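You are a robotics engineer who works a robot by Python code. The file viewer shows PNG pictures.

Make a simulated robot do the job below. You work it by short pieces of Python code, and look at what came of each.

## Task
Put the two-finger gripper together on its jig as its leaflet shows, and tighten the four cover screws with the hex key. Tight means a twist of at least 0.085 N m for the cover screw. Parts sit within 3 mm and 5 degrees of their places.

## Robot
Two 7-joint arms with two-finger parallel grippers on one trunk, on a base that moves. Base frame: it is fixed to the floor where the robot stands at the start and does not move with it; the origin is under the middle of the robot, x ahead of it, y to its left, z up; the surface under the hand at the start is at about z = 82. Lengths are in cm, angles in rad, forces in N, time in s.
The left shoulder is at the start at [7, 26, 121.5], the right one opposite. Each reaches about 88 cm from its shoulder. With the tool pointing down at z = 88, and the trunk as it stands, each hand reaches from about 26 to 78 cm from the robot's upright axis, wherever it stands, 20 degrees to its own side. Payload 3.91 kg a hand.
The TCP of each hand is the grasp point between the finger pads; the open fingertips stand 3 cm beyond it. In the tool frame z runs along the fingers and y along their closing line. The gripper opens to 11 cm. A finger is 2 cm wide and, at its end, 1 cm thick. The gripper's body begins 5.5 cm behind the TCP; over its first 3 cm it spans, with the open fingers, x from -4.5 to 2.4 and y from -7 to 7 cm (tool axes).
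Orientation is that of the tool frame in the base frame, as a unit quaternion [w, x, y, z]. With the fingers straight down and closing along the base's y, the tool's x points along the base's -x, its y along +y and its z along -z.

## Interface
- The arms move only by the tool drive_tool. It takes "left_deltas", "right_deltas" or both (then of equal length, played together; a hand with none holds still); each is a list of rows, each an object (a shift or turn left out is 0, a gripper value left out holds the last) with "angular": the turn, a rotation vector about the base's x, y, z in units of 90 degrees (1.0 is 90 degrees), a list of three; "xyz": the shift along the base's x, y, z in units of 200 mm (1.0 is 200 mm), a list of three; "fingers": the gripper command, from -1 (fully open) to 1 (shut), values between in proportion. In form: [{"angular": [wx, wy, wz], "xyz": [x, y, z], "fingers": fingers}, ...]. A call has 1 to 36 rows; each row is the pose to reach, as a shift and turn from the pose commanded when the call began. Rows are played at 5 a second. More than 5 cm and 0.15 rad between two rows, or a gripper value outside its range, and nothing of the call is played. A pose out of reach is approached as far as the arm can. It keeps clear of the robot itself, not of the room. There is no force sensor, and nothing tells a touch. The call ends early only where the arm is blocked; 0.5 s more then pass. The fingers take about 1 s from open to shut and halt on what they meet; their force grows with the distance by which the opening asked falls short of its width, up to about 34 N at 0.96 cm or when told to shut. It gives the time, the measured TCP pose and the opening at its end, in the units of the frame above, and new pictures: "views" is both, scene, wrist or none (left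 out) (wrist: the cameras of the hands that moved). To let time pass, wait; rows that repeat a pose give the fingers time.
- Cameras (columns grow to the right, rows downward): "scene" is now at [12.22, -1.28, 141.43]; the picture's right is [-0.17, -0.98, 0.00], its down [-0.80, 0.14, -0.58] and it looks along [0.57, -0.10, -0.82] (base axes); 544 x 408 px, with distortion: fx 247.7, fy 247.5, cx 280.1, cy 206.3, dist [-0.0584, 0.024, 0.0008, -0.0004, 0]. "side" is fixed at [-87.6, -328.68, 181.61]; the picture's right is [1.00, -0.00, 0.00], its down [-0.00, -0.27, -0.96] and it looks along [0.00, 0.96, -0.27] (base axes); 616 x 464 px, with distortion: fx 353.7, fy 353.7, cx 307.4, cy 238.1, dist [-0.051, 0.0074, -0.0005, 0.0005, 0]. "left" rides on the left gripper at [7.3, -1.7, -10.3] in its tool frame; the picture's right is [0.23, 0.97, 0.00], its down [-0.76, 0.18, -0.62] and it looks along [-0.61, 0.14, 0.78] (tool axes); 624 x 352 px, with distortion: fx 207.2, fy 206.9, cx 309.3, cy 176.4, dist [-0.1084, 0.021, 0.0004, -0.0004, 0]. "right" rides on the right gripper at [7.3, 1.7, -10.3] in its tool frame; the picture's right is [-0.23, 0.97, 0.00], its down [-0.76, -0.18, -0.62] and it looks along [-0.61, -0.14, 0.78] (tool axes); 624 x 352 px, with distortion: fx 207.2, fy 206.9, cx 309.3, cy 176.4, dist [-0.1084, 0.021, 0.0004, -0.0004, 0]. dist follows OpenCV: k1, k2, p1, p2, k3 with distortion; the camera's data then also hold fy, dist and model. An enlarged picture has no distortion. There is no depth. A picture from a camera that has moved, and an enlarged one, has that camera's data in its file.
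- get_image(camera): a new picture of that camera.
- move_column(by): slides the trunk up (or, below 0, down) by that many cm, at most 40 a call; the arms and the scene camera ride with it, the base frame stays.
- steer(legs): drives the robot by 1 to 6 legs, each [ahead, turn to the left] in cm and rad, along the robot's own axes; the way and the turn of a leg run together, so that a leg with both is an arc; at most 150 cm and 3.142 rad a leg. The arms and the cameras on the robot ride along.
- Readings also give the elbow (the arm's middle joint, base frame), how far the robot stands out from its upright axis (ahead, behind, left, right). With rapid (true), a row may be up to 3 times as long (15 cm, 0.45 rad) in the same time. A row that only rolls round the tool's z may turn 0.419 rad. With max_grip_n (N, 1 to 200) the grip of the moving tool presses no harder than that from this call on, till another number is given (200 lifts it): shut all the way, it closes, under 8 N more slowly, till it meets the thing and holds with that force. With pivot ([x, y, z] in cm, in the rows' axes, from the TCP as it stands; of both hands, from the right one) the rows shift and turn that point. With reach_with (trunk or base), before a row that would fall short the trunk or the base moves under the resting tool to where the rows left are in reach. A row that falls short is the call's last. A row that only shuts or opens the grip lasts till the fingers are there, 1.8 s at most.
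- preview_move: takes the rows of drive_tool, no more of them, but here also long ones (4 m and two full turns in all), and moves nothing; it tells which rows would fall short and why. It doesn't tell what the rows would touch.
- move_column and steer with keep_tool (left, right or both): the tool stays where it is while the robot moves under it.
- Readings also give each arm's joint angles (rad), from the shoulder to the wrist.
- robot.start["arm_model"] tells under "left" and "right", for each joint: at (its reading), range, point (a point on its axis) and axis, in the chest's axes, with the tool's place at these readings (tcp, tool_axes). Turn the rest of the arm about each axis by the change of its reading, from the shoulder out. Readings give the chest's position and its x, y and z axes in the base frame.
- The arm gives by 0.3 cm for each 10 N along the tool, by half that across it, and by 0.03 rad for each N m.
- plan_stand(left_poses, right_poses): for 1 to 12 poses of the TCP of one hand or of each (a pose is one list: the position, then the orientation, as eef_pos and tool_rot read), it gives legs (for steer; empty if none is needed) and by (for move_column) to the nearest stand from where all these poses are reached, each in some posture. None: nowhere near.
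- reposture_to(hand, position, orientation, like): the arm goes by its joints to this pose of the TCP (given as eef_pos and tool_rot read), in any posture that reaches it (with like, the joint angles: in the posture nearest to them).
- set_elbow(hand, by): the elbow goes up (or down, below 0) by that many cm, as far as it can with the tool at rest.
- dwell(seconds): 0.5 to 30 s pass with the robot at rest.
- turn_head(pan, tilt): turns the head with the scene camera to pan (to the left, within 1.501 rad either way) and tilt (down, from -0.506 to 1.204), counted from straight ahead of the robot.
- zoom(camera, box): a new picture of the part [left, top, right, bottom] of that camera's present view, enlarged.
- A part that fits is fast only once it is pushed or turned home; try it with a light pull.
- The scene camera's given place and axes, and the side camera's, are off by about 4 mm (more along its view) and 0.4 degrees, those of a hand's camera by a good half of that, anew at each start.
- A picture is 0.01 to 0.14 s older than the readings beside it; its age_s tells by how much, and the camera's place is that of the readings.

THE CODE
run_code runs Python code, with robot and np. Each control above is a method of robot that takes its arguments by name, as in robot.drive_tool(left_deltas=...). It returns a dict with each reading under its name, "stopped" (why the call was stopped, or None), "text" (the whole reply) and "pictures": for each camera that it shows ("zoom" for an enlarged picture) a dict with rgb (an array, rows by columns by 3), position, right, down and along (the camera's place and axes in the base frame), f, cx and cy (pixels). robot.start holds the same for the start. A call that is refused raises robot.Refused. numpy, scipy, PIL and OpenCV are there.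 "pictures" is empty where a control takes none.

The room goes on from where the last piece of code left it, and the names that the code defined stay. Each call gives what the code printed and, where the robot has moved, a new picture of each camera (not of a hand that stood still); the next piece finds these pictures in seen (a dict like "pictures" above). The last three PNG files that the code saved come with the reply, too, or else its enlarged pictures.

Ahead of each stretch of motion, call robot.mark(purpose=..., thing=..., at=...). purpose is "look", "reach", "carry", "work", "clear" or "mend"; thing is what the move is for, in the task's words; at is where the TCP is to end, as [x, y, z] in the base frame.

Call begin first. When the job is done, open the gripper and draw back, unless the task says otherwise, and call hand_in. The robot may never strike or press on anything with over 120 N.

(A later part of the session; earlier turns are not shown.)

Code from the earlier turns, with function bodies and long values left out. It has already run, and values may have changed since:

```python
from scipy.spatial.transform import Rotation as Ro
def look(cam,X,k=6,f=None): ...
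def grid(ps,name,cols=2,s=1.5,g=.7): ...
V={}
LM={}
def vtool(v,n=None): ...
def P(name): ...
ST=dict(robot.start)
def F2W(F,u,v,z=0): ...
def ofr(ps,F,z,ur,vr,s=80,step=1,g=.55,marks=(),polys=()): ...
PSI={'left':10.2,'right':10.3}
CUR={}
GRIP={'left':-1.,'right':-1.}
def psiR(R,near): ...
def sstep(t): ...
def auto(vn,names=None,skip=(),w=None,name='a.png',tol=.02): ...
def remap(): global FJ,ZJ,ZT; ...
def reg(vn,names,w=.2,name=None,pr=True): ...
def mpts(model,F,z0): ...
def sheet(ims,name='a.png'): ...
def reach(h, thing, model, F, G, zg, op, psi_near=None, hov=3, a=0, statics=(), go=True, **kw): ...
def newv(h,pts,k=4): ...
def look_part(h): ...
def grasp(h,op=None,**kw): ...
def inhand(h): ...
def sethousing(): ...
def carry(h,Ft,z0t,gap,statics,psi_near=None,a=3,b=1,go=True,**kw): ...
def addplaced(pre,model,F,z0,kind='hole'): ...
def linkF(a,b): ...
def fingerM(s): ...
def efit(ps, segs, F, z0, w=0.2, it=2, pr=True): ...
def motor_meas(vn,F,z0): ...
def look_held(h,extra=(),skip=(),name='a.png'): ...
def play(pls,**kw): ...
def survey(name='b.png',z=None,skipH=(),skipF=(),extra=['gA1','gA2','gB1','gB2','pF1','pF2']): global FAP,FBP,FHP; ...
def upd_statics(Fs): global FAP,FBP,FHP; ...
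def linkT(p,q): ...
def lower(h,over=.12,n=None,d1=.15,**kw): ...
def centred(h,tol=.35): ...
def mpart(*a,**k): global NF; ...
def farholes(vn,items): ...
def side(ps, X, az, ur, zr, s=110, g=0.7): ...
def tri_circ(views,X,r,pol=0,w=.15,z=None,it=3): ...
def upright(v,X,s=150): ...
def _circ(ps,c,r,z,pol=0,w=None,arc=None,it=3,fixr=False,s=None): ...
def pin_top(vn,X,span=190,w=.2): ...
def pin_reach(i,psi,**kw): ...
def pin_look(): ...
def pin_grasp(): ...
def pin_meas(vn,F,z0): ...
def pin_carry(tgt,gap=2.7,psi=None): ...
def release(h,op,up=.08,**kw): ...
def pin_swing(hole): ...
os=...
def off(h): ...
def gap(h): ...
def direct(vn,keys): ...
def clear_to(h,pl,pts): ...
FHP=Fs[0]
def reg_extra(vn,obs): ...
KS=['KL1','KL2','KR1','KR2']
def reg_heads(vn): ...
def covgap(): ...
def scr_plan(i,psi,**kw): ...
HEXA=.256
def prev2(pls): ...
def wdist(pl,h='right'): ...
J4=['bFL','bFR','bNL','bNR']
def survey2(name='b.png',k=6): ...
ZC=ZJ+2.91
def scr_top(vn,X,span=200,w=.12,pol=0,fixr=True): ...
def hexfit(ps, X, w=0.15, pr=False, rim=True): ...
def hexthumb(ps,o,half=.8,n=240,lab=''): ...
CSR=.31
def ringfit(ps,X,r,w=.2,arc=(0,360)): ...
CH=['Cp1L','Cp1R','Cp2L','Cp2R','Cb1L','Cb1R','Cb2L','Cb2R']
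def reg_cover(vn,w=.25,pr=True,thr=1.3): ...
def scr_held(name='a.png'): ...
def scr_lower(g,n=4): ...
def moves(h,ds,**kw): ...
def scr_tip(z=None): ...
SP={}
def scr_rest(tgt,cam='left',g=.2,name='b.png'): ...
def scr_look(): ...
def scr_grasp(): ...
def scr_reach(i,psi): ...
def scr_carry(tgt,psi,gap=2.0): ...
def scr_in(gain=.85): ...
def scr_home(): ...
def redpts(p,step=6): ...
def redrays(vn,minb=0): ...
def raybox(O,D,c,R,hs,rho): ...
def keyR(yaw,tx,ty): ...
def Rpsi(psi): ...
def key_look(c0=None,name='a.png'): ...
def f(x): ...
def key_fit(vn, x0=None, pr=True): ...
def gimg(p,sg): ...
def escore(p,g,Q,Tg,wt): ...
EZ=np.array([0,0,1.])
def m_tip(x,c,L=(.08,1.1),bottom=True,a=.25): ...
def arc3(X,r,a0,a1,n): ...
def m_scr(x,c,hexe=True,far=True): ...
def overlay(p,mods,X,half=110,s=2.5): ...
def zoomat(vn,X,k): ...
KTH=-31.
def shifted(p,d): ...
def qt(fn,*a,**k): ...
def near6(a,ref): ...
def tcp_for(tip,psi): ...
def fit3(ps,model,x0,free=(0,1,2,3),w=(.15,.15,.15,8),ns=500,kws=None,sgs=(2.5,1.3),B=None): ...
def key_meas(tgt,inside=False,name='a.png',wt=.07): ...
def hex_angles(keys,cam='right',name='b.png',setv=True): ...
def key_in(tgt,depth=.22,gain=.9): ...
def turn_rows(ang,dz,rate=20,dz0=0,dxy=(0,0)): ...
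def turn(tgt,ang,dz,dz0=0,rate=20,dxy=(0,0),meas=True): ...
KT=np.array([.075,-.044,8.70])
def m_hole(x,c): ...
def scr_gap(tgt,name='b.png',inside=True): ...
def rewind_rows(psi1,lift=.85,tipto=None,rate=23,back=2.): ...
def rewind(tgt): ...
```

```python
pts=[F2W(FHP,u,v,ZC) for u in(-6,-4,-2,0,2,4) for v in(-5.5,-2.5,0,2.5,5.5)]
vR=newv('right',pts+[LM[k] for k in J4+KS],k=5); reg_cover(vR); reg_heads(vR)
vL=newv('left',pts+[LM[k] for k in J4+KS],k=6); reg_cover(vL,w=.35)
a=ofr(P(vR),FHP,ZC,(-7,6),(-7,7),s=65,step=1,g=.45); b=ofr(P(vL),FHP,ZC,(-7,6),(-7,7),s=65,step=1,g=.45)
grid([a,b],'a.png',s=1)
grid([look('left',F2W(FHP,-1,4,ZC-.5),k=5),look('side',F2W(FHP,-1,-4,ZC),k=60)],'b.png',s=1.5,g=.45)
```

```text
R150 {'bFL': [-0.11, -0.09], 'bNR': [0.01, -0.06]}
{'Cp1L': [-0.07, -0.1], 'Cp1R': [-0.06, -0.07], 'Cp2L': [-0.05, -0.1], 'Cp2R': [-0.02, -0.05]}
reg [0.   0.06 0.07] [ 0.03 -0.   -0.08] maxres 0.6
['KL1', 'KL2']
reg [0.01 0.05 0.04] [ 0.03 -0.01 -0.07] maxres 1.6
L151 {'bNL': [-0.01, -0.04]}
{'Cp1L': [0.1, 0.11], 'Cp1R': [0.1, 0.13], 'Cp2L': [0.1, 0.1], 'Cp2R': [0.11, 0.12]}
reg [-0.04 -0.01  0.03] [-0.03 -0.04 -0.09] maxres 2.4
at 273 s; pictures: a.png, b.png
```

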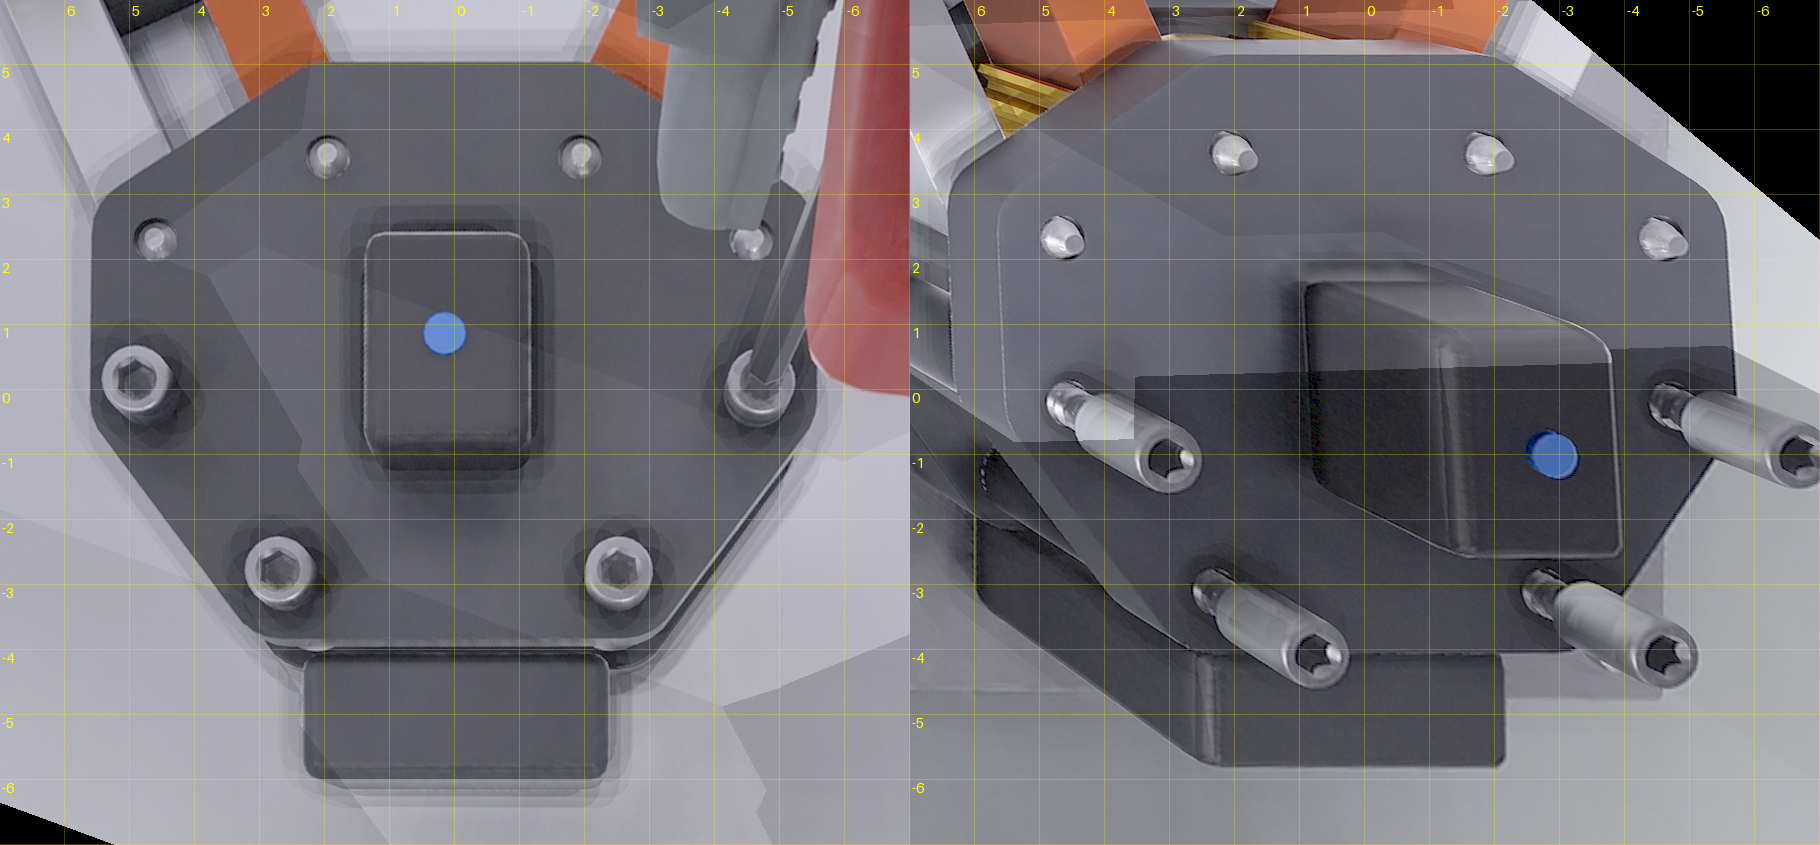

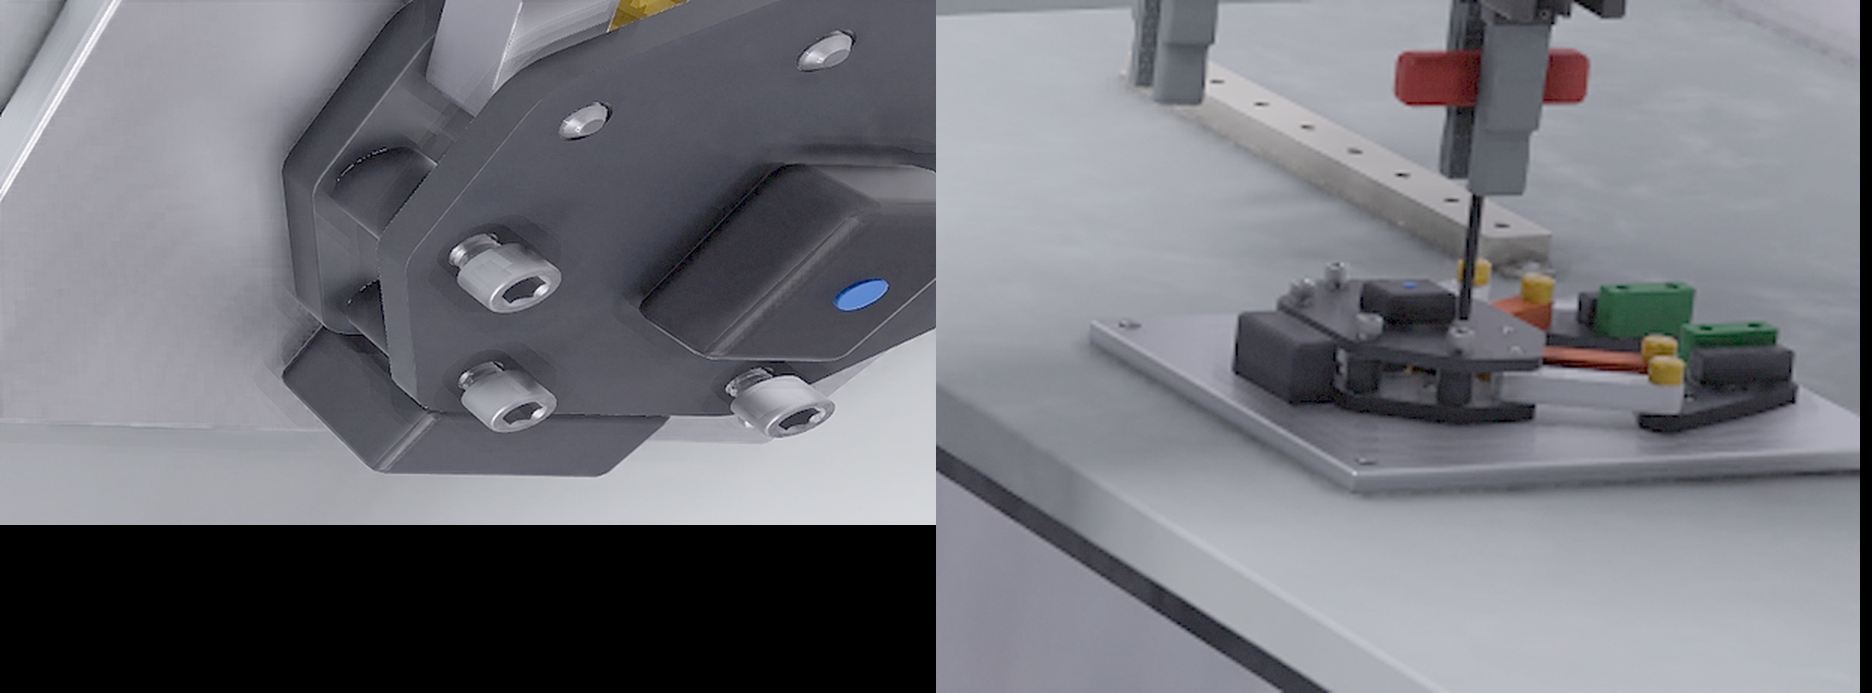

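```python
def m_scr5(x,c,**k):
    R=Ro.from_rotvec(np.radians([x[4],x[5],0])).as_matrix(); X=np.array(x[:3]); Q,T,w=m_scr([0,0,0,x[3]],(c-X)@R,**k); return Q@R.T+X,T@R.T,w
def scr_all(keys=('Cb1R','Cb1L','Cb2L','Cb2R'),occl=('Cb1R',),name='a.png'):
    vR=newv('right',[LM[k] for k in J4+KS],k=6); qt(auto,vR,J4,w=.2,name=None); qt(reg_heads,vR)
    vL=newv('left',[LM[k] for k in J4+KS],k=8); qt(auto,vL,J4,w=.3,name=None); qt(reg_heads,vL); ims=[]
    for k in keys:
        A=LM['Ph'+k[1:]]; X=np.array([A[0],A[1],SP[k]['top']]); pR=zoomat(vR,X,8); pL=zoomat(vL,X-[0,0,.3],10); kws=[dict(far=k not in occl,hexe=k not in occl),{}]
        x,sc=fit3([pR,pL],m_scr5,[*X,SP[k]['hex'],0,0],free=(0,1,2),w=(.2,.2,.2,8,5,5),ns=900,kws=kws)
        x,sc=fit3([pR,pL],m_scr5,x,free=range(6),w=(.04,.04,.04,10,6,6),ns=900,kws=kws)
        print(k,'off',(x[:2]-A[:2]).round(3),'top %.3f'%(x[2]-ZC),'hex %.1f'%(x[3]%60),'tilt',x[4:].round(1),round(sc,2))
        ims+=[overlay(p,[m_scr5(x,p['position'])],x[:3]-[0,0,.3],half=hf,s=200/hf) for p,hf in((pR,70),(pL,125))]
    grid(ims,name,cols=4,s=1)
scr_all()
```

```text
Cb1R off [-0.014 -0.003] top 0.935 hex 38.1 tilt [-1.6 -0.5] 0.43
Cb1L off [-0.004 -0.017] top 0.988 hex 38.3 tilt [-1.1  0.3] 0.44
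Cb2L off [-0.005 -0.018] top 0.987 hex 37.7 tilt [ 1.8 -0.8] 0.44
Cb2R off [-0.005 -0.009] top 1.009 hex 43.0 tilt [-1.2  0.5] 0.45
at 273 s; pictures: a.png
```

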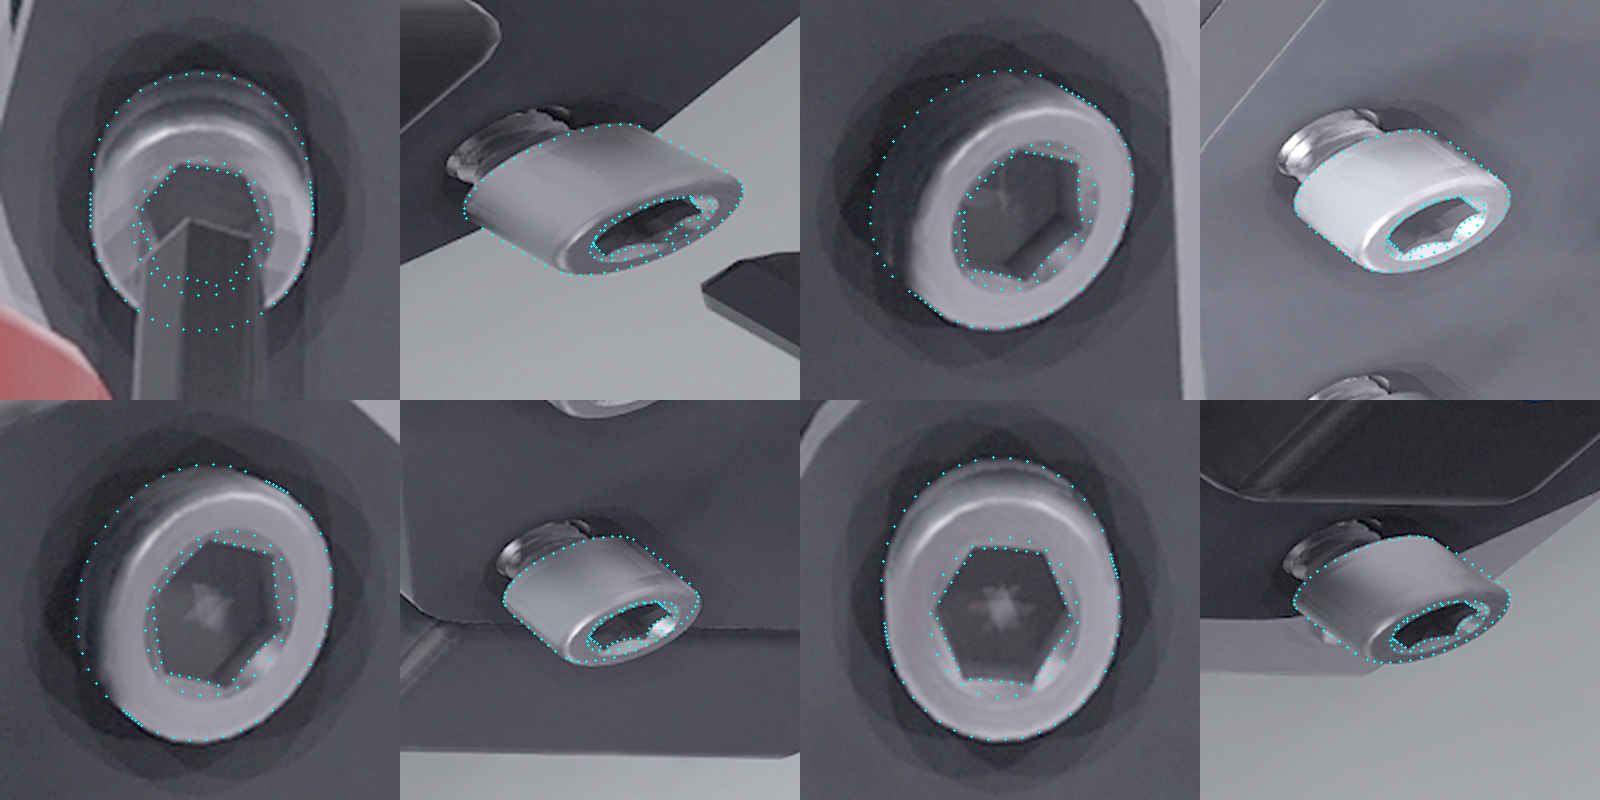

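```python
def m_scr(x,c,hexe=True,far=True):
    X=np.array(x[:3]); az=np.arctan2(*(c-X)[1::-1]); parts=[]
    parts.append((*arc3(X-.585*EZ,.497,az-1.4,az+1.4,20),1.))
    if far: parts.append((*arc3(X-.04*EZ,.49,az+1.7,az+2*np.pi-1.7,20),1.))
    else: parts+=[(*arc3(X-.04*EZ,.49,az+s*1.7,az+s*2.2,6),1.) for s in(1,-1)]
    for s in(1,-1): u=np.array([np.cos(az+s*np.pi/2),np.sin(az+s*np.pi/2),0]); parts.append((X+u*.5-np.linspace(.1,.5,7)[:,None]*EZ,np.repeat([EZ],7,0),1.))
    if hexe:
        if hexe is True: parts.append((*arc3(X,CSR,0,2*np.pi*23/24,24),.5))
        for k in range(6):
            an=np.radians(x[3]+60*k); N=np.array([np.cos(an),np.sin(an),0]); Tn=np.array([-N[1],N[0],0]); t=np.linspace(-.12,.12,7)
            Q=X+N*HEXA+t[:,None]*Tn-(.04*(1-(t/.15)**2)+.005)[:,None]*EZ
            w=.7 if hexe is True else np.clip(((Q-X)[:,:2]@[np.cos(az),np.sin(az)])/.08,0,1)*1.2
            parts.append((Q,np.repeat([Tn],7,0),w))
    return np.concatenate([p[0] for p in parts]),np.concatenate([p[1] for p in parts]),np.concatenate([np.full(len(p[0]),p[2]) for p in parts])
def key_meas(tgt,inside=False,name='a.png',wt=.08,hexw=25):
    S=SP[tgt]; X=np.array([*LM['Ph'+tgt[1:]][:2],S['top']])
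    vR=newv('right',[],k=6); t,R=vtool(V[vR]); tip0=t+R@KT; psi=psiR(R,PSI['right'])
    vL=newv('left',[LM[k] for k in J4+KS],k=8); qt(auto,vL,J4,w=.3,name=None); qt(reg_heads,vL)
    M=(X+tip0)/2; pR=zoomat(vR,M,8); pL=zoomat(vL,M-[0,0,.2],10); hx=S['hex']
    xr,s1=fit3([pR],m_scr,[*X,hx],free=(0,1),w=(.25,.25,0,0),ns=600,kws=[dict(far=False,hexe=False)])
    xl,s2=fit3([pL],m_scr,[*X,hx],free=(0,2),w=(.3,0,.35,0),ns=500,kws=[dict(far=not inside,hexe=False)])
    dR=X-xr[:3]; dL=X-xl[:3]; pR=shifted(pR,dR); pL=shifted(pL,dL); t=t+dR; tip0=t+R@KT; hs=''
    if not inside:
        h1=fit3([pR],m_scr,[*X,hx],free=(0,1,3),w=(.012,.012,0,hexw),ns=150,kws=[dict(far=False,hexe='near')])[0][3]
        h2=fit3([pL],m_scr,[*X,hx],free=(0,2,3),w=(.012,0,.012,hexw),ns=150,kws=[{}])[0][3]
        h3=fit3([pR,pL],m_scr,[*X,hx],free=(0,1,2,3),w=(.012,.012,.012,hexw),ns=200,kws=[dict(far=False,hexe='near'),{}])[0][3]
        hs='hex expected %.1f right %.1f left %.1f both %.1f'%(hx,h1,h2,h3); S['hexm']=(h1,h2,h3); S['hex']=float(np.median([h1,h2,h3]))%60
    CUR['right']=t.copy(); PSI['right']=psi; L0=max(X[2]-tip0[2],0)+.1
    xt,s3=fit3([pR],m_tip,[*tip0,psi+KTH],free=(0,1),w=(wt,wt,0,0),ns=300,kws=[dict(a=.245,bottom=not inside,L=(L0,L0+1.3))])
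    if inside: xt,s4=fit3([pR,pL],m_tip,[*tip0,psi+KTH],free=(0,1),w=(.15,.15,0,0),ns=400,kws=[dict(a=.245,bottom=False,L=(L0+.1,L0+1.3))]*2)
    else:
        u=xt[:3]-pR['position']; u/=abs(u[2]); xt,s4=fit3([pL],m_tip,xt,B=[np.r_[u*.2,0]],ns=60,kws=[dict(a=.245)])
        xt,s4=fit3([pR,pL],m_tip,xt,free=(0,1,2),w=(.05,.05,.08,0),ns=300,kws=[dict(a=.245)]*2)
    inh=(xt[:3]-t)@R; d=xt[:3]-X; dth=near6(psi+KTH,S['hex'])-S['hex']
    print('tip-screw',d.round(3),'dth %.1f'%dth,'in hand',inh.round(3),'scores',np.round([s1,s2,s3,s4],2),'| left view: top %.3f'%(xl[2]-ZC),'dR',dR.round(2),'psi %.2f'%psi,'tilt',np.degrees(R[:2,2]).round(2),'w',ST['right_gripper_width'],hs)
    xs=np.r_[X,S['hex']]
    grid([overlay(p,[m_scr(xs,p['position'],hexe=not inside),m_tip(xt,p['position'],a=.245,bottom=not inside,L=(L0,L0+1.3))],X,half=hf,s=280/hf) for p,hf in((pR,90),(pL,170))],name,s=1)
    S.update(d=d,dth=dth,inh=inh,ltop=xl[2]-ZC,pR=pR,pL=pL); return d,dth,inh
for k in SP: SP[k]['top']=ZC+.99
SP['Cb1R'].update(top=ZC+.93,hex=33)
key_meas('Cb1R')
```

```text
tip-screw [ 0.018 -0.001  0.529] dth -7.7 in hand [ 0.076 -0.02   8.655] scores [0.52 0.35 0.29 0.37] | left view: top 0.941 dR [0.01 0.04 0.  ] psi 361.64 tilt [0.14 0.3 ] w 1.58 hex expected 33.0 right 37.5 left 41.7 both 38.4
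at 273 s; pictures: a.png
```

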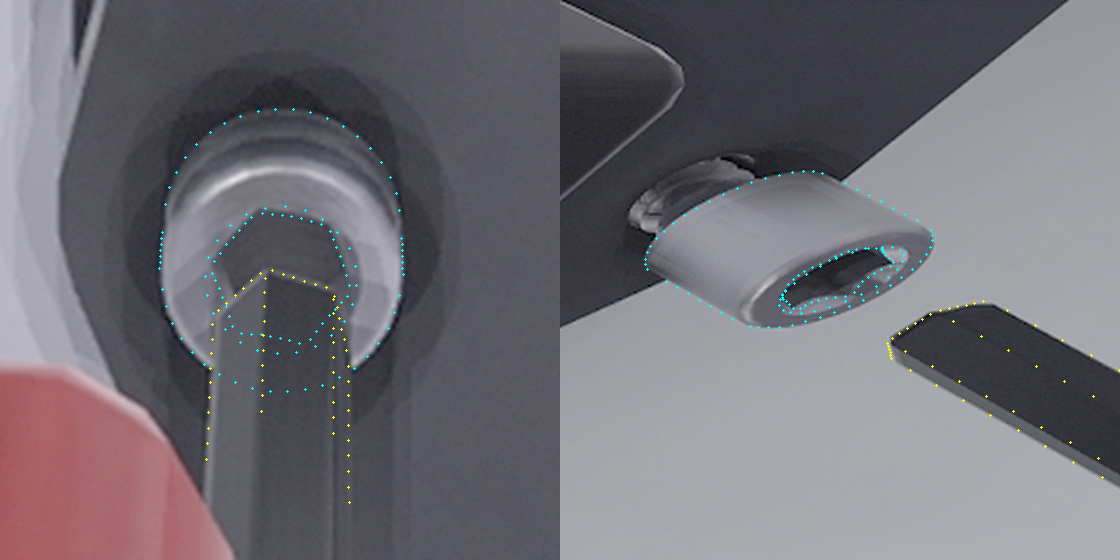

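```python
KT=np.array([.076,-.025,8.68]); key_in('Cb1R',depth=.33); scr_gap('Cb1R')
```

```text
right t 274.4 rows 4 at [ 49.34 -25.78  95.11] err [-0.087 -0.008 -0.056] psi 369.29 (-0.06) tilt [-0.03  0.34] w 1.58 q [1.484, -0.103, -2.203, 2.128, -1.061, -0.394, -2.539] cz 137.93
tip-screw [ 0.001 -0.006 -0.395] dth -0.1 in hand [ 0.104 -0.013  8.68 ] scores [0.52 0.37 0.3  0.37] | left view: top 0.908 dR [ 0.1  -0.01  0.  ] psi 369.29 tilt [0.11 0.33] w 1.58 
top 0.962 hole 0.080 gap 0.282 [0.36 0.36]
at 274 s; pictures: scene, right, side, a.png, b.png
```

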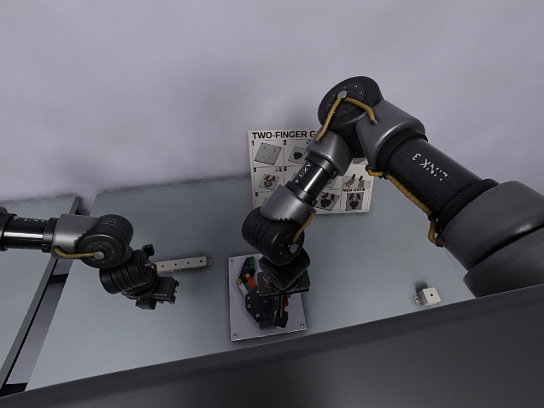

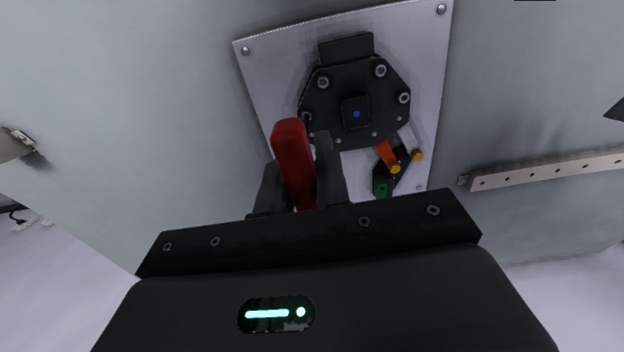

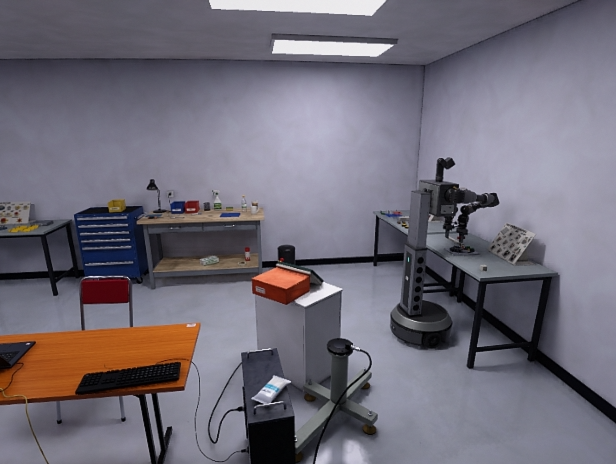

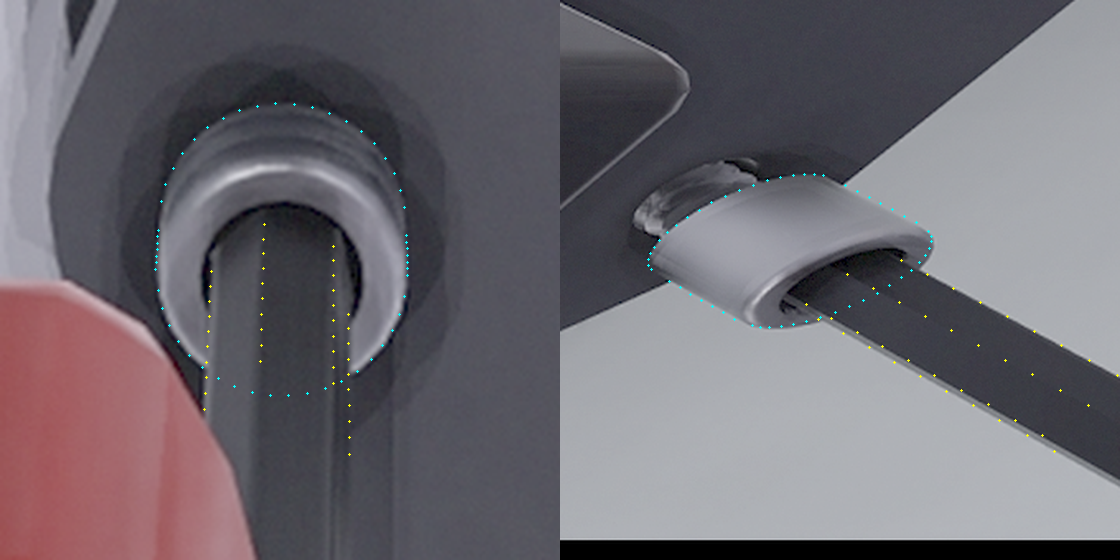

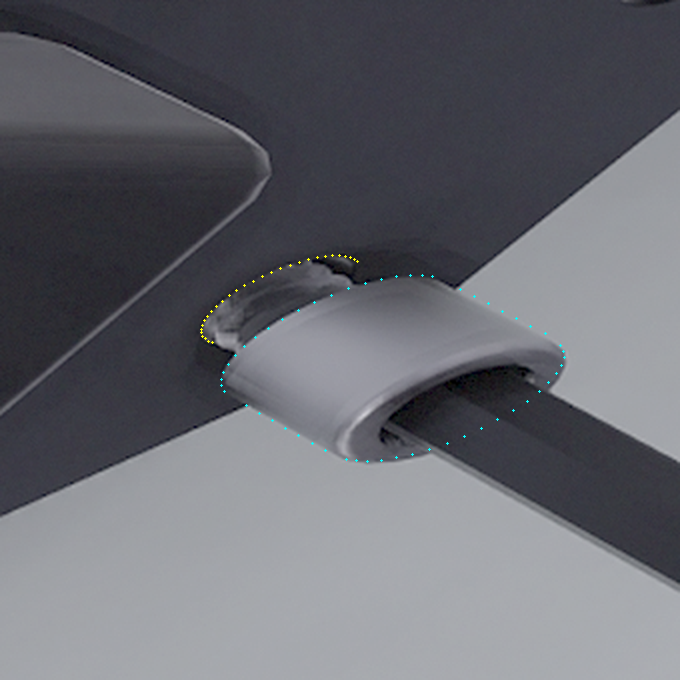

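```python
def turn(tgt,ang,dz,dz0=0,rate=22,dxy=(0,0),meas=True):
    pl=turn_rows(ang,dz,rate,dz0,dxy); p0=PSI['right']; robot.mark(purpose='work',thing='cover screw',at=pl[-1,:3].tolist())
    play({'right':pl}); S=SP[tgt]; S['turned']=S.get('turned',0)+p0-PSI['right']; S['hex']=(PSI['right']+KTH+9)%60; S['top']+=dz; print('turned in all %.0f'%S['turned'])
    if meas: key_meas(tgt,inside=True)
SP['Cb1R']['top']=ZC+.91
turn('Cb1R',-311,-.07); scr_gap('Cb1R')
```

```text
right t 278.0 rows 16 at [ 49.41 -25.65  94.96] err [ 0.005  0.084 -0.096] psi 58.31 (0.02) tilt [0.1  0.06] w 1.58 q [1.358, -0.03, -2.051, 2.108, -1.264, -0.422, 2.855] cz 138.07
turned in all 628
tip-screw [-0.011 -0.01  -0.404] dth -9.0 in hand [ 0.132 -0.019  8.68 ] scores [0.52 0.35 0.28 0.34] | left view: top 0.784 dR [-0.02  0.04  0.  ] psi 58.32 tilt [0.06 0.1 ] w 1.58 
top 0.879 hole 0.080 gap 0.200 [0.35 0.36]
at 278 s; pictures: scene, right, side, a.png, b.png
```

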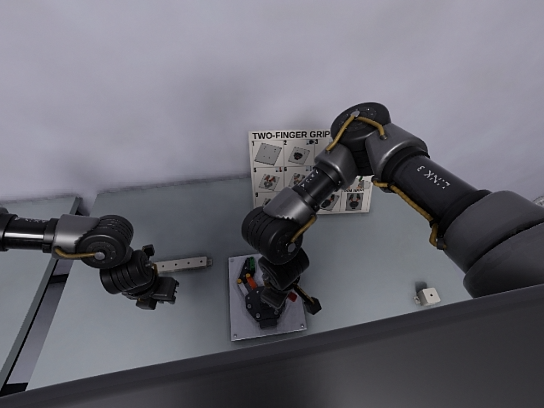

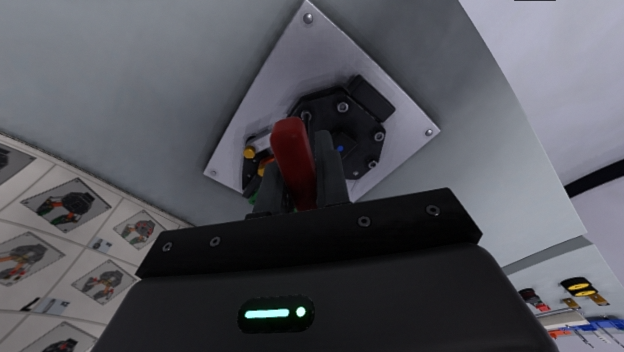

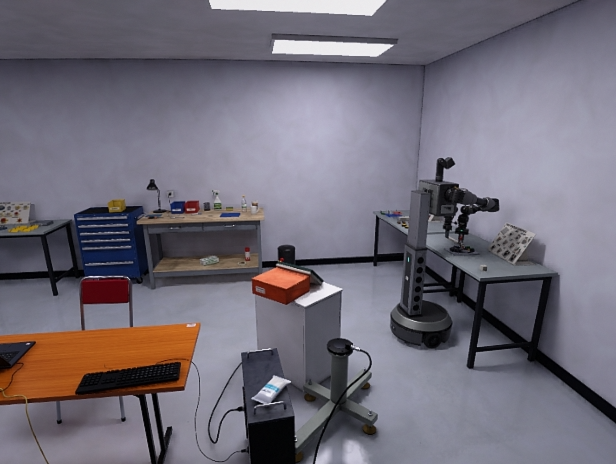

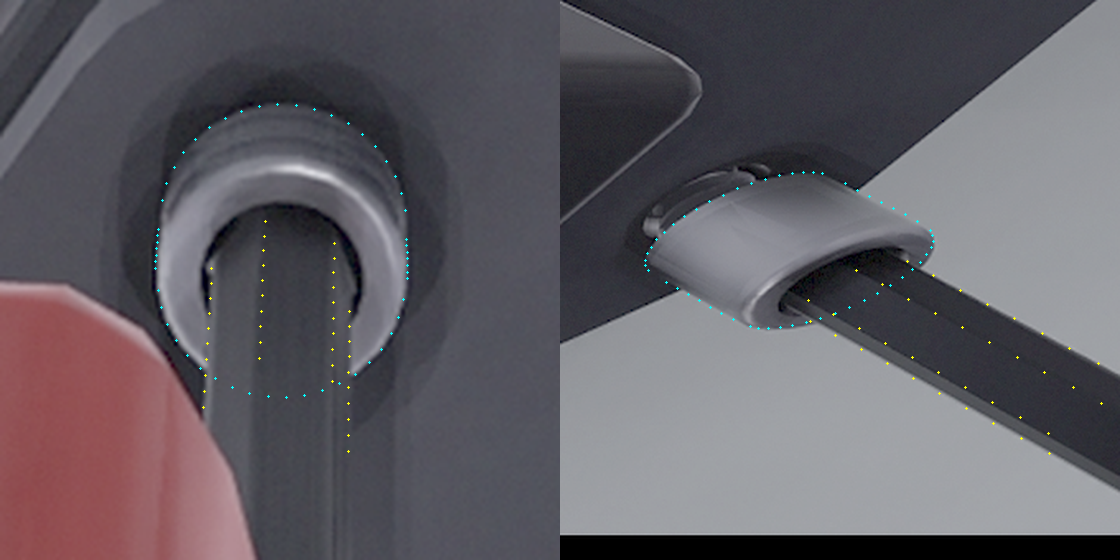

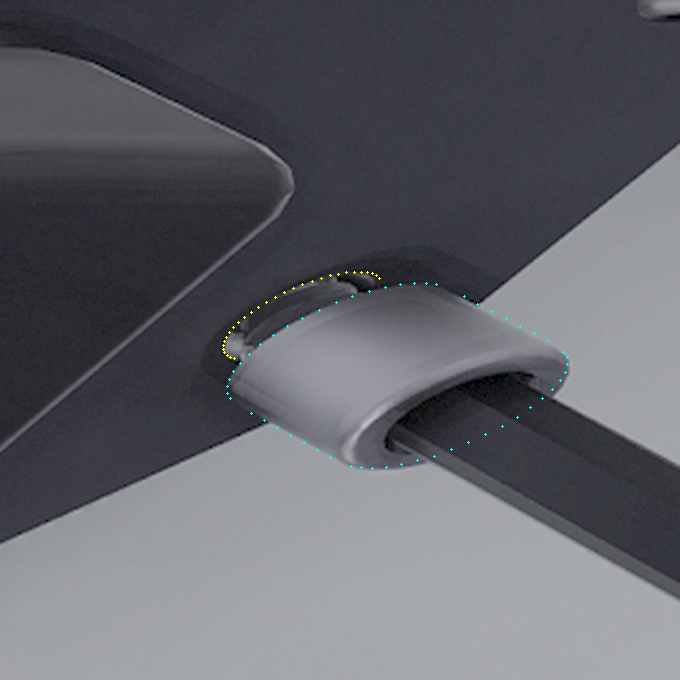

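```python
def rewind(tgt,by=309):
    S=SP[tgt]; S['top']+=.02
    pl=rewind_rows(PSI['right']+by,lift=.75,back=5); robot.mark(purpose='work',thing='cover screw',at=pl[-1,:3].tolist()); play({'right':pl}); d,dth,inh=key_meas(tgt)
    return np.hypot(*d[:2])<.25 and abs(dth)<10 and .1<d[2]<.8 and np.ptp(S['hexm'])<8
def is_in(tgt):
    d=SP[tgt]['d']; return d[2]<-.22 and np.hypot(*d[:2])<.07
SP['Cb1R']['top']=ZC+.82
if rewind('Cb1R'):
    os.replace('a.png','b.png'); key_in('Cb1R',depth=.33); print(is_in('Cb1R'))
```

```text
right t 282.1 rows 18 at [ 49.54 -25.72  95.78] err [ 0.08  -0.024  0.003] psi 367.45 (0.13) tilt [0.09 0.35] w 1.58 q [1.508, -0.122, -2.232, 2.128, -1.021, -0.387, -2.501] cz 138.42
tip-screw [0.088 0.053 0.275] dth -2.1 in hand [ 0.033 -0.025  8.656] scores [0.51 0.35 0.31 0.36] | left view: top 0.788 dR [-0.06 -0.    0.  ] psi 367.44 tilt [0.13 0.18] w 1.58 hex expected 36.3 right 34.3 left 40.6 both 38.6
right t 283.1 rows 4 at [ 49.3  -25.85  95.08] err [-0.091 -0.108  0.003] psi 369.52 (-0.05) tilt [0.09 0.35] w 1.58 q [1.494, -0.122, -2.244, 2.121, -1.018, -0.401, -2.541] cz 138.42
tip-screw [-0.023 -0.017 -0.318] dth -0.1 in hand [0.025 0.005 8.68 ] scores [0.5  0.36 0.3  0.36] | left view: top 0.825 dR [0.03 0.04 0.  ] psi 369.47 tilt [0.15 0.32] w 1.58 
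True
at 283 s; pictures: scene, right, side, b.png, a.png
```

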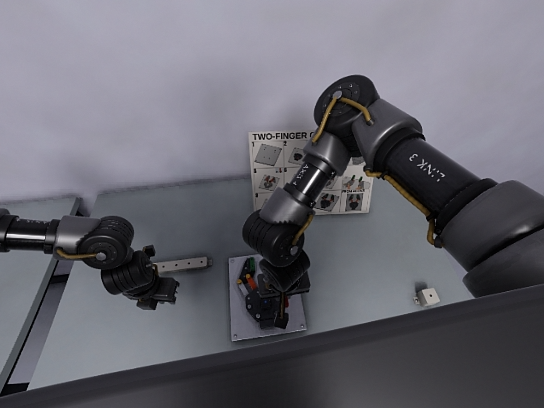

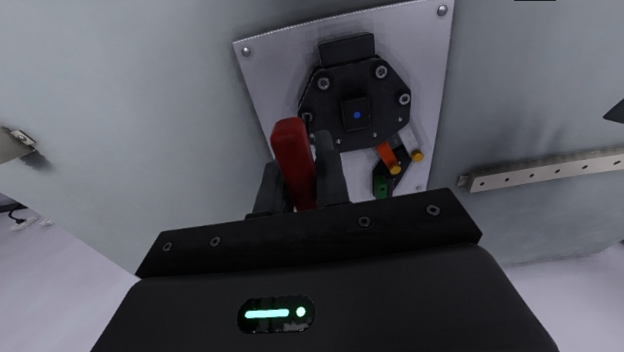

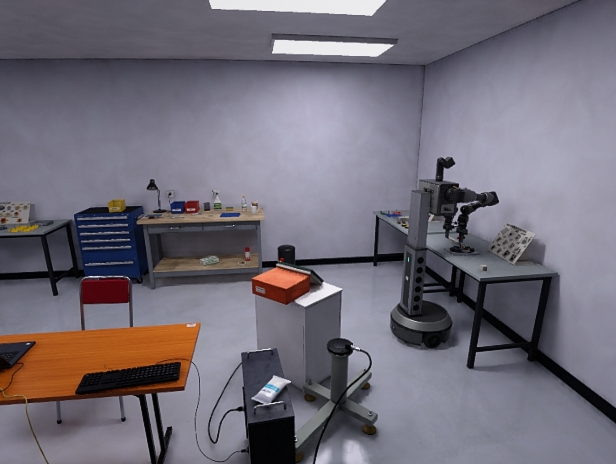

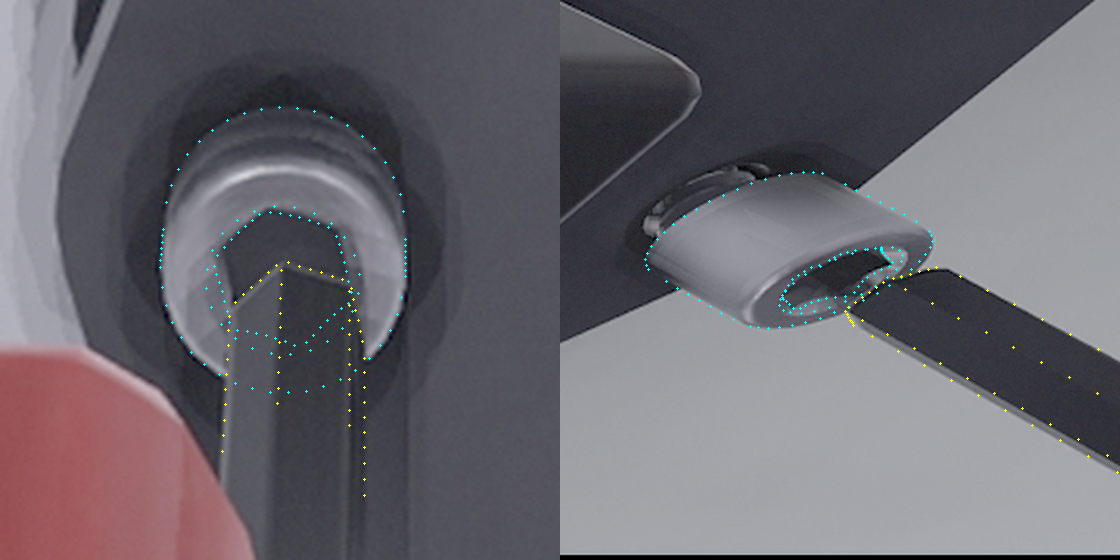

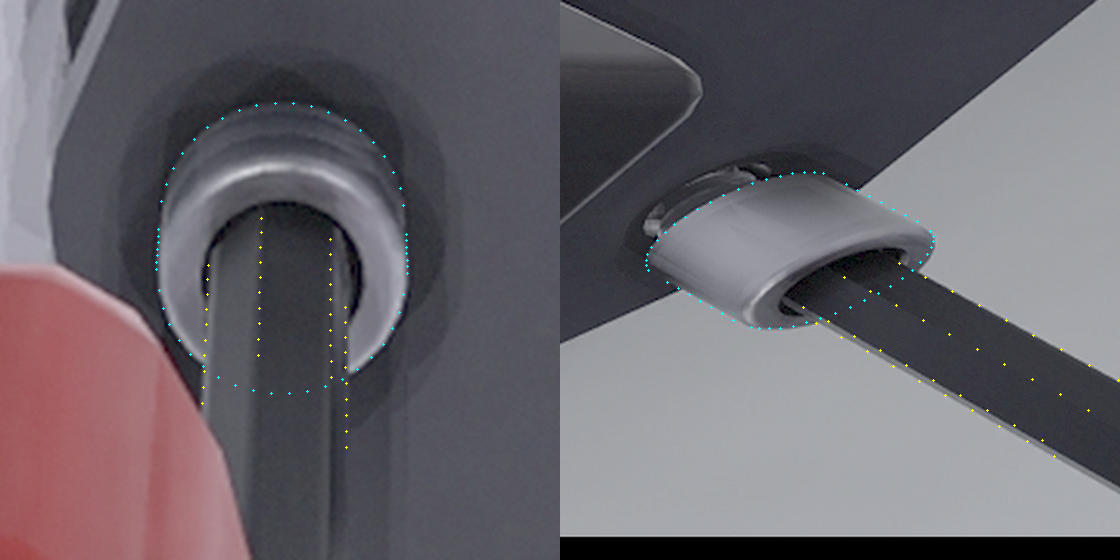

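```python
KT=np.array([.06,-.02,8.68])
turn('Cb1R',-311,-.083,dz0=-.03); scr_gap('Cb1R')
```

```text
right t 286.8 rows 16 at [ 49.18 -25.88  94.86] err [-0.13  -0.098 -0.14 ] psi 58.67 (0.19) tilt [ 0.06 -0.1 ] w 1.58 q [1.395, -0.049, -2.1, 2.115, -1.204, -0.415, 2.859] cz 138.14
turned in all 938
tip-screw [-0.012 -0.011 -0.452] dth -8.8 in hand [0.039 0.001 8.68 ] scores [0.48 0.32 0.29 0.35] | left view: top 0.712 dR [0.1  0.15 0.  ] psi 58.83 tilt [0.07 0.06] w 1.58 
top 0.806 hole 0.083 gap 0.122 [0.32 0.41]
at 287 s; pictures: scene, right, side, a.png, b.png
```

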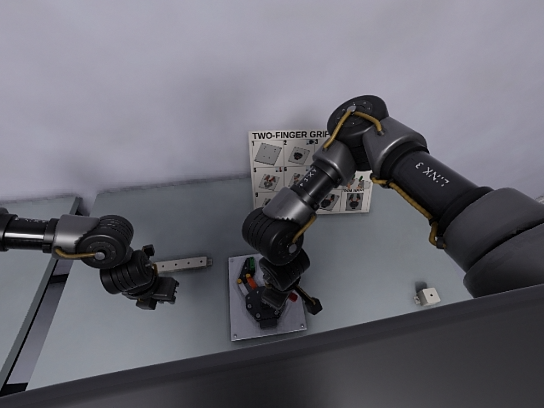

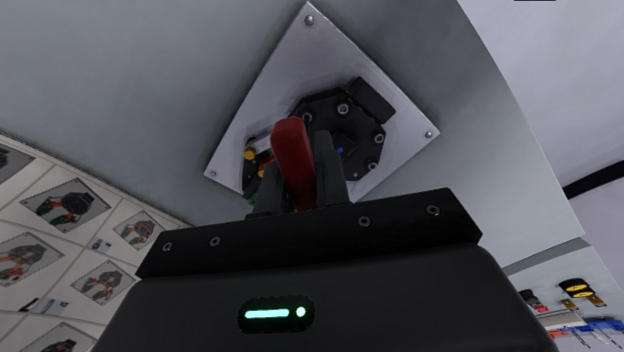

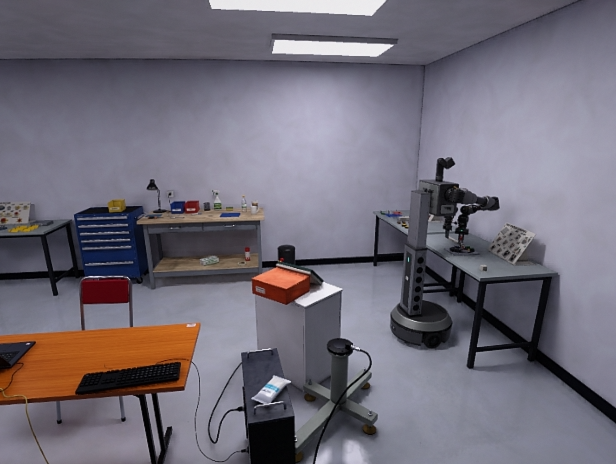

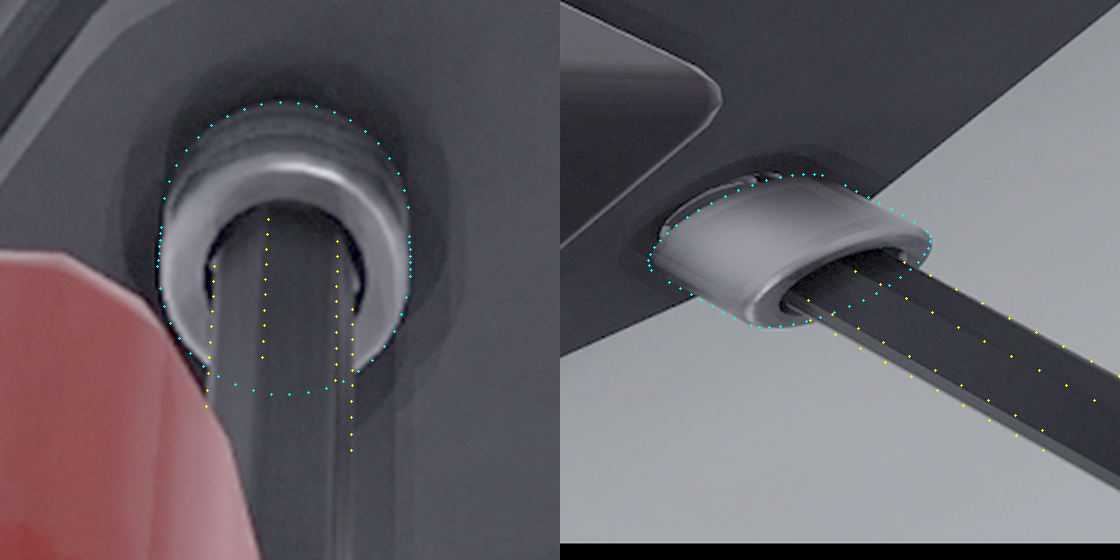

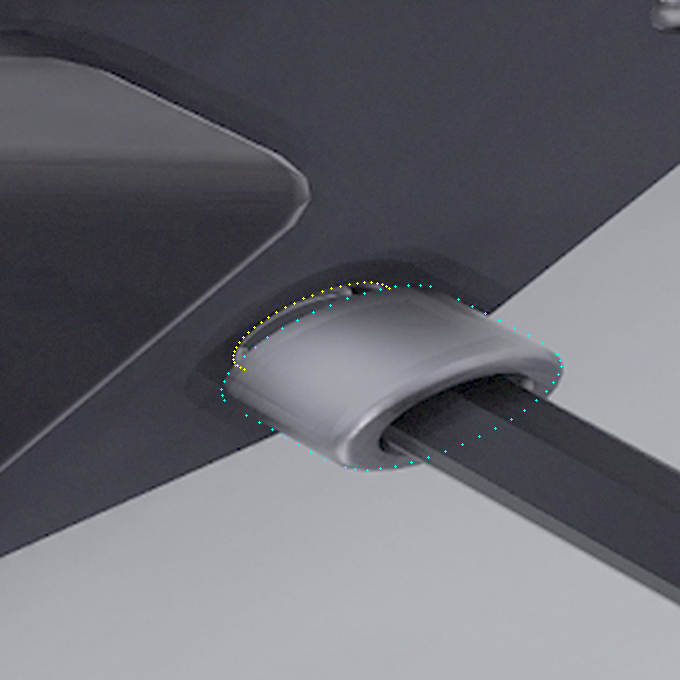

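```python
def j7off(): return PSI['right']+np.degrees(ST['right_joint angles'][6])
def azs(X):
    c=np.array(ST['chest position']); A=np.array(ST['chest axes']); S=c+np.array([6.98,-26.01,0])@A; return np.degrees(np.arctan2(X[1]-S[1],X[0]-S[0]))
def goto(tgt,ztop=1.85,margin=163,back=5,psi=None):
    h='right'; S=SP[tgt]; X=np.array([*LM['Ph'+tgt[1:]][:2],S['top']]); off=j7off()+.8*(azs(X)-azs(CUR[h]))
    psi=near6(S['hex']-KTH,off+margin-30) if psi is None else psi; tip=CUR[h]+Rpsi(PSI[h])@KT; lift=ZC+ztop-tip[2]+.1
    pl=rewind_rows(psi,lift=lift,back=back); N=len(pl)-3; s=sstep(np.clip(np.arange(1,N+1)/(N*.7),0,1)); s2=sstep(np.clip((np.arange(1,N+1)-N*.68)/(N*.32),0,1))
    pl[3:,:2]+=s[:,None]*(X[:2]-tip[:2]); pl[3:,2]+=s2*(X[2]+.42-(tip[2]+lift))
    print('to psi %.1f, offset %.0f'%(psi,off),len(pl)); robot.mark(purpose='reach',thing='cover screw',at=pl[-1,:3].tolist()); play({h:pl}); d,dth,inh=key_meas(tgt,hexw=12)
    return np.hypot(*d[:2])<.25 and abs(dth)<10 and .1<d[2]<.8 and np.ptp(S['hexm'])<8
SP['Cb1R']['net']=909; SP['Cb1R']['top']=ZC+.75
SP['Cb2L']['hex']=37.7; SP['Cb1L']['hex']=38.3; SP['Cb2R']['hex']=44.
try: print(goto('Cb2L'))
except robot.Refused as e: print('refused',e)
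```

```text
to psi 368.7, offset 232 18
refused row 4 steps farther than a row can; nothing moved
at 287 s; pictures: scene, side
```

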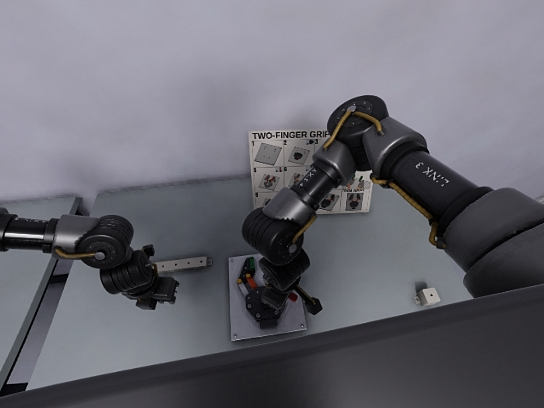

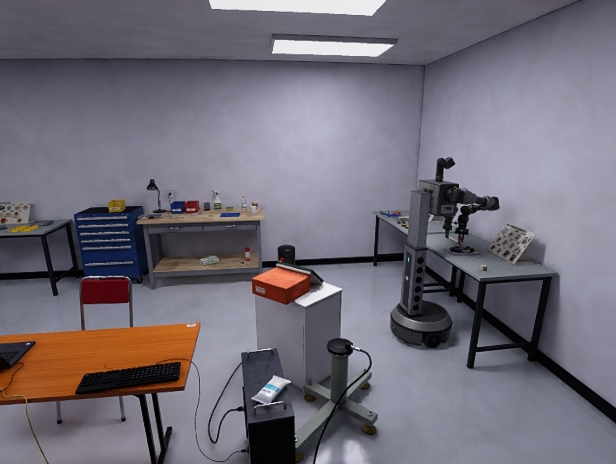

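```python
def goto(tgt,ztop=1.85,margin=163,back=5,psi=None):
    h='right'; S=SP[tgt]; X=np.array([*LM['Ph'+tgt[1:]][:2],S['top']]); off=j7off()+.8*(azs(X)-azs(CUR[h]))
    psi=near6(S['hex']-KTH,off+margin-30) if psi is None else psi; tip=CUR[h]+Rpsi(PSI[h])@KT; lift=ZC+ztop-tip[2]+.1; g=GRIP[h]; p0=PSI[h]
    L=np.linalg.norm(X[:2]-tip[:2]); M=int(np.ceil(L/2.5))+1; tot=psi-p0-back; a2=np.sign(tot)*min(abs(tot),8*M); a1=tot-a2
    rows=[[*tcp_for(tip+[0,0,lift*z],p0+back),p0+back,g] for z in(.2,.6,1.)]; t1=tip+[0,0,lift]
    if abs(a1)>.5:
        N=int(np.ceil(abs(a1)/23+.5)); wv=np.ones(N); wv[0]=.5
        rows+=[[*tcp_for(t1,p0+back+a1*x),p0+back+a1*x,g] for x in np.cumsum(wv)/wv.sum()]
    t2=np.array([X[0],X[1],t1[2]])
    for i in range(1,M+1): p=p0+back+a1+a2*i/M; rows.append([*tcp_for(t1+(t2-t1)*sstep(i/M),p),p,g])
    zt=X[2]+.42; rows+=[[*tcp_for([X[0],X[1],t1[2]+(zt-t1[2])*x],psi),psi,g] for x in(.6,1.)]; pl=np.array(rows)
    print('to psi %.1f, offset %.0f'%(psi,off),len(pl)); robot.mark(purpose='reach',thing='cover screw',at=pl[-1,:3].tolist()); play({h:pl}); d,dth,inh=key_meas(tgt,hexw=12)
    return np.hypot(*d[:2])<.25 and abs(dth)<10 and .1<d[2]<.8 and np.ptp(S['hexm'])<8
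print(PSI['right'],CUR['right'])
print(goto('Cb2L'))
```

```text
58.825004984641396 [ 49.371 -25.736  94.896]
to psi 368.7, offset 232 23
right t 291.9 rows 23 at [ 45.43 -19.22  96.14] err [-0.146 -0.089  0.139] psi 368.26 (-0.44) tilt [ 0.01 -0.11] w 1.58 q [1.435, -0.284, -2.094, 2.012, -1.18, -0.321, -2.41] cz 138.22
tip-screw [-0.291  0.036  0.652] dth -0.2 in hand [0.194 0.051 8.627] scores [0.53 0.42 0.24 0.24] | left view: top 1.008 dR [-0.02  0.05  0.  ] psi 368.27 tilt [ 0.07 -0.03] w 1.58 hex expected 37.7 right 37.9 left 37.0 both 37.5
False
at 292 s; pictures: scene, right, side, a.png
```

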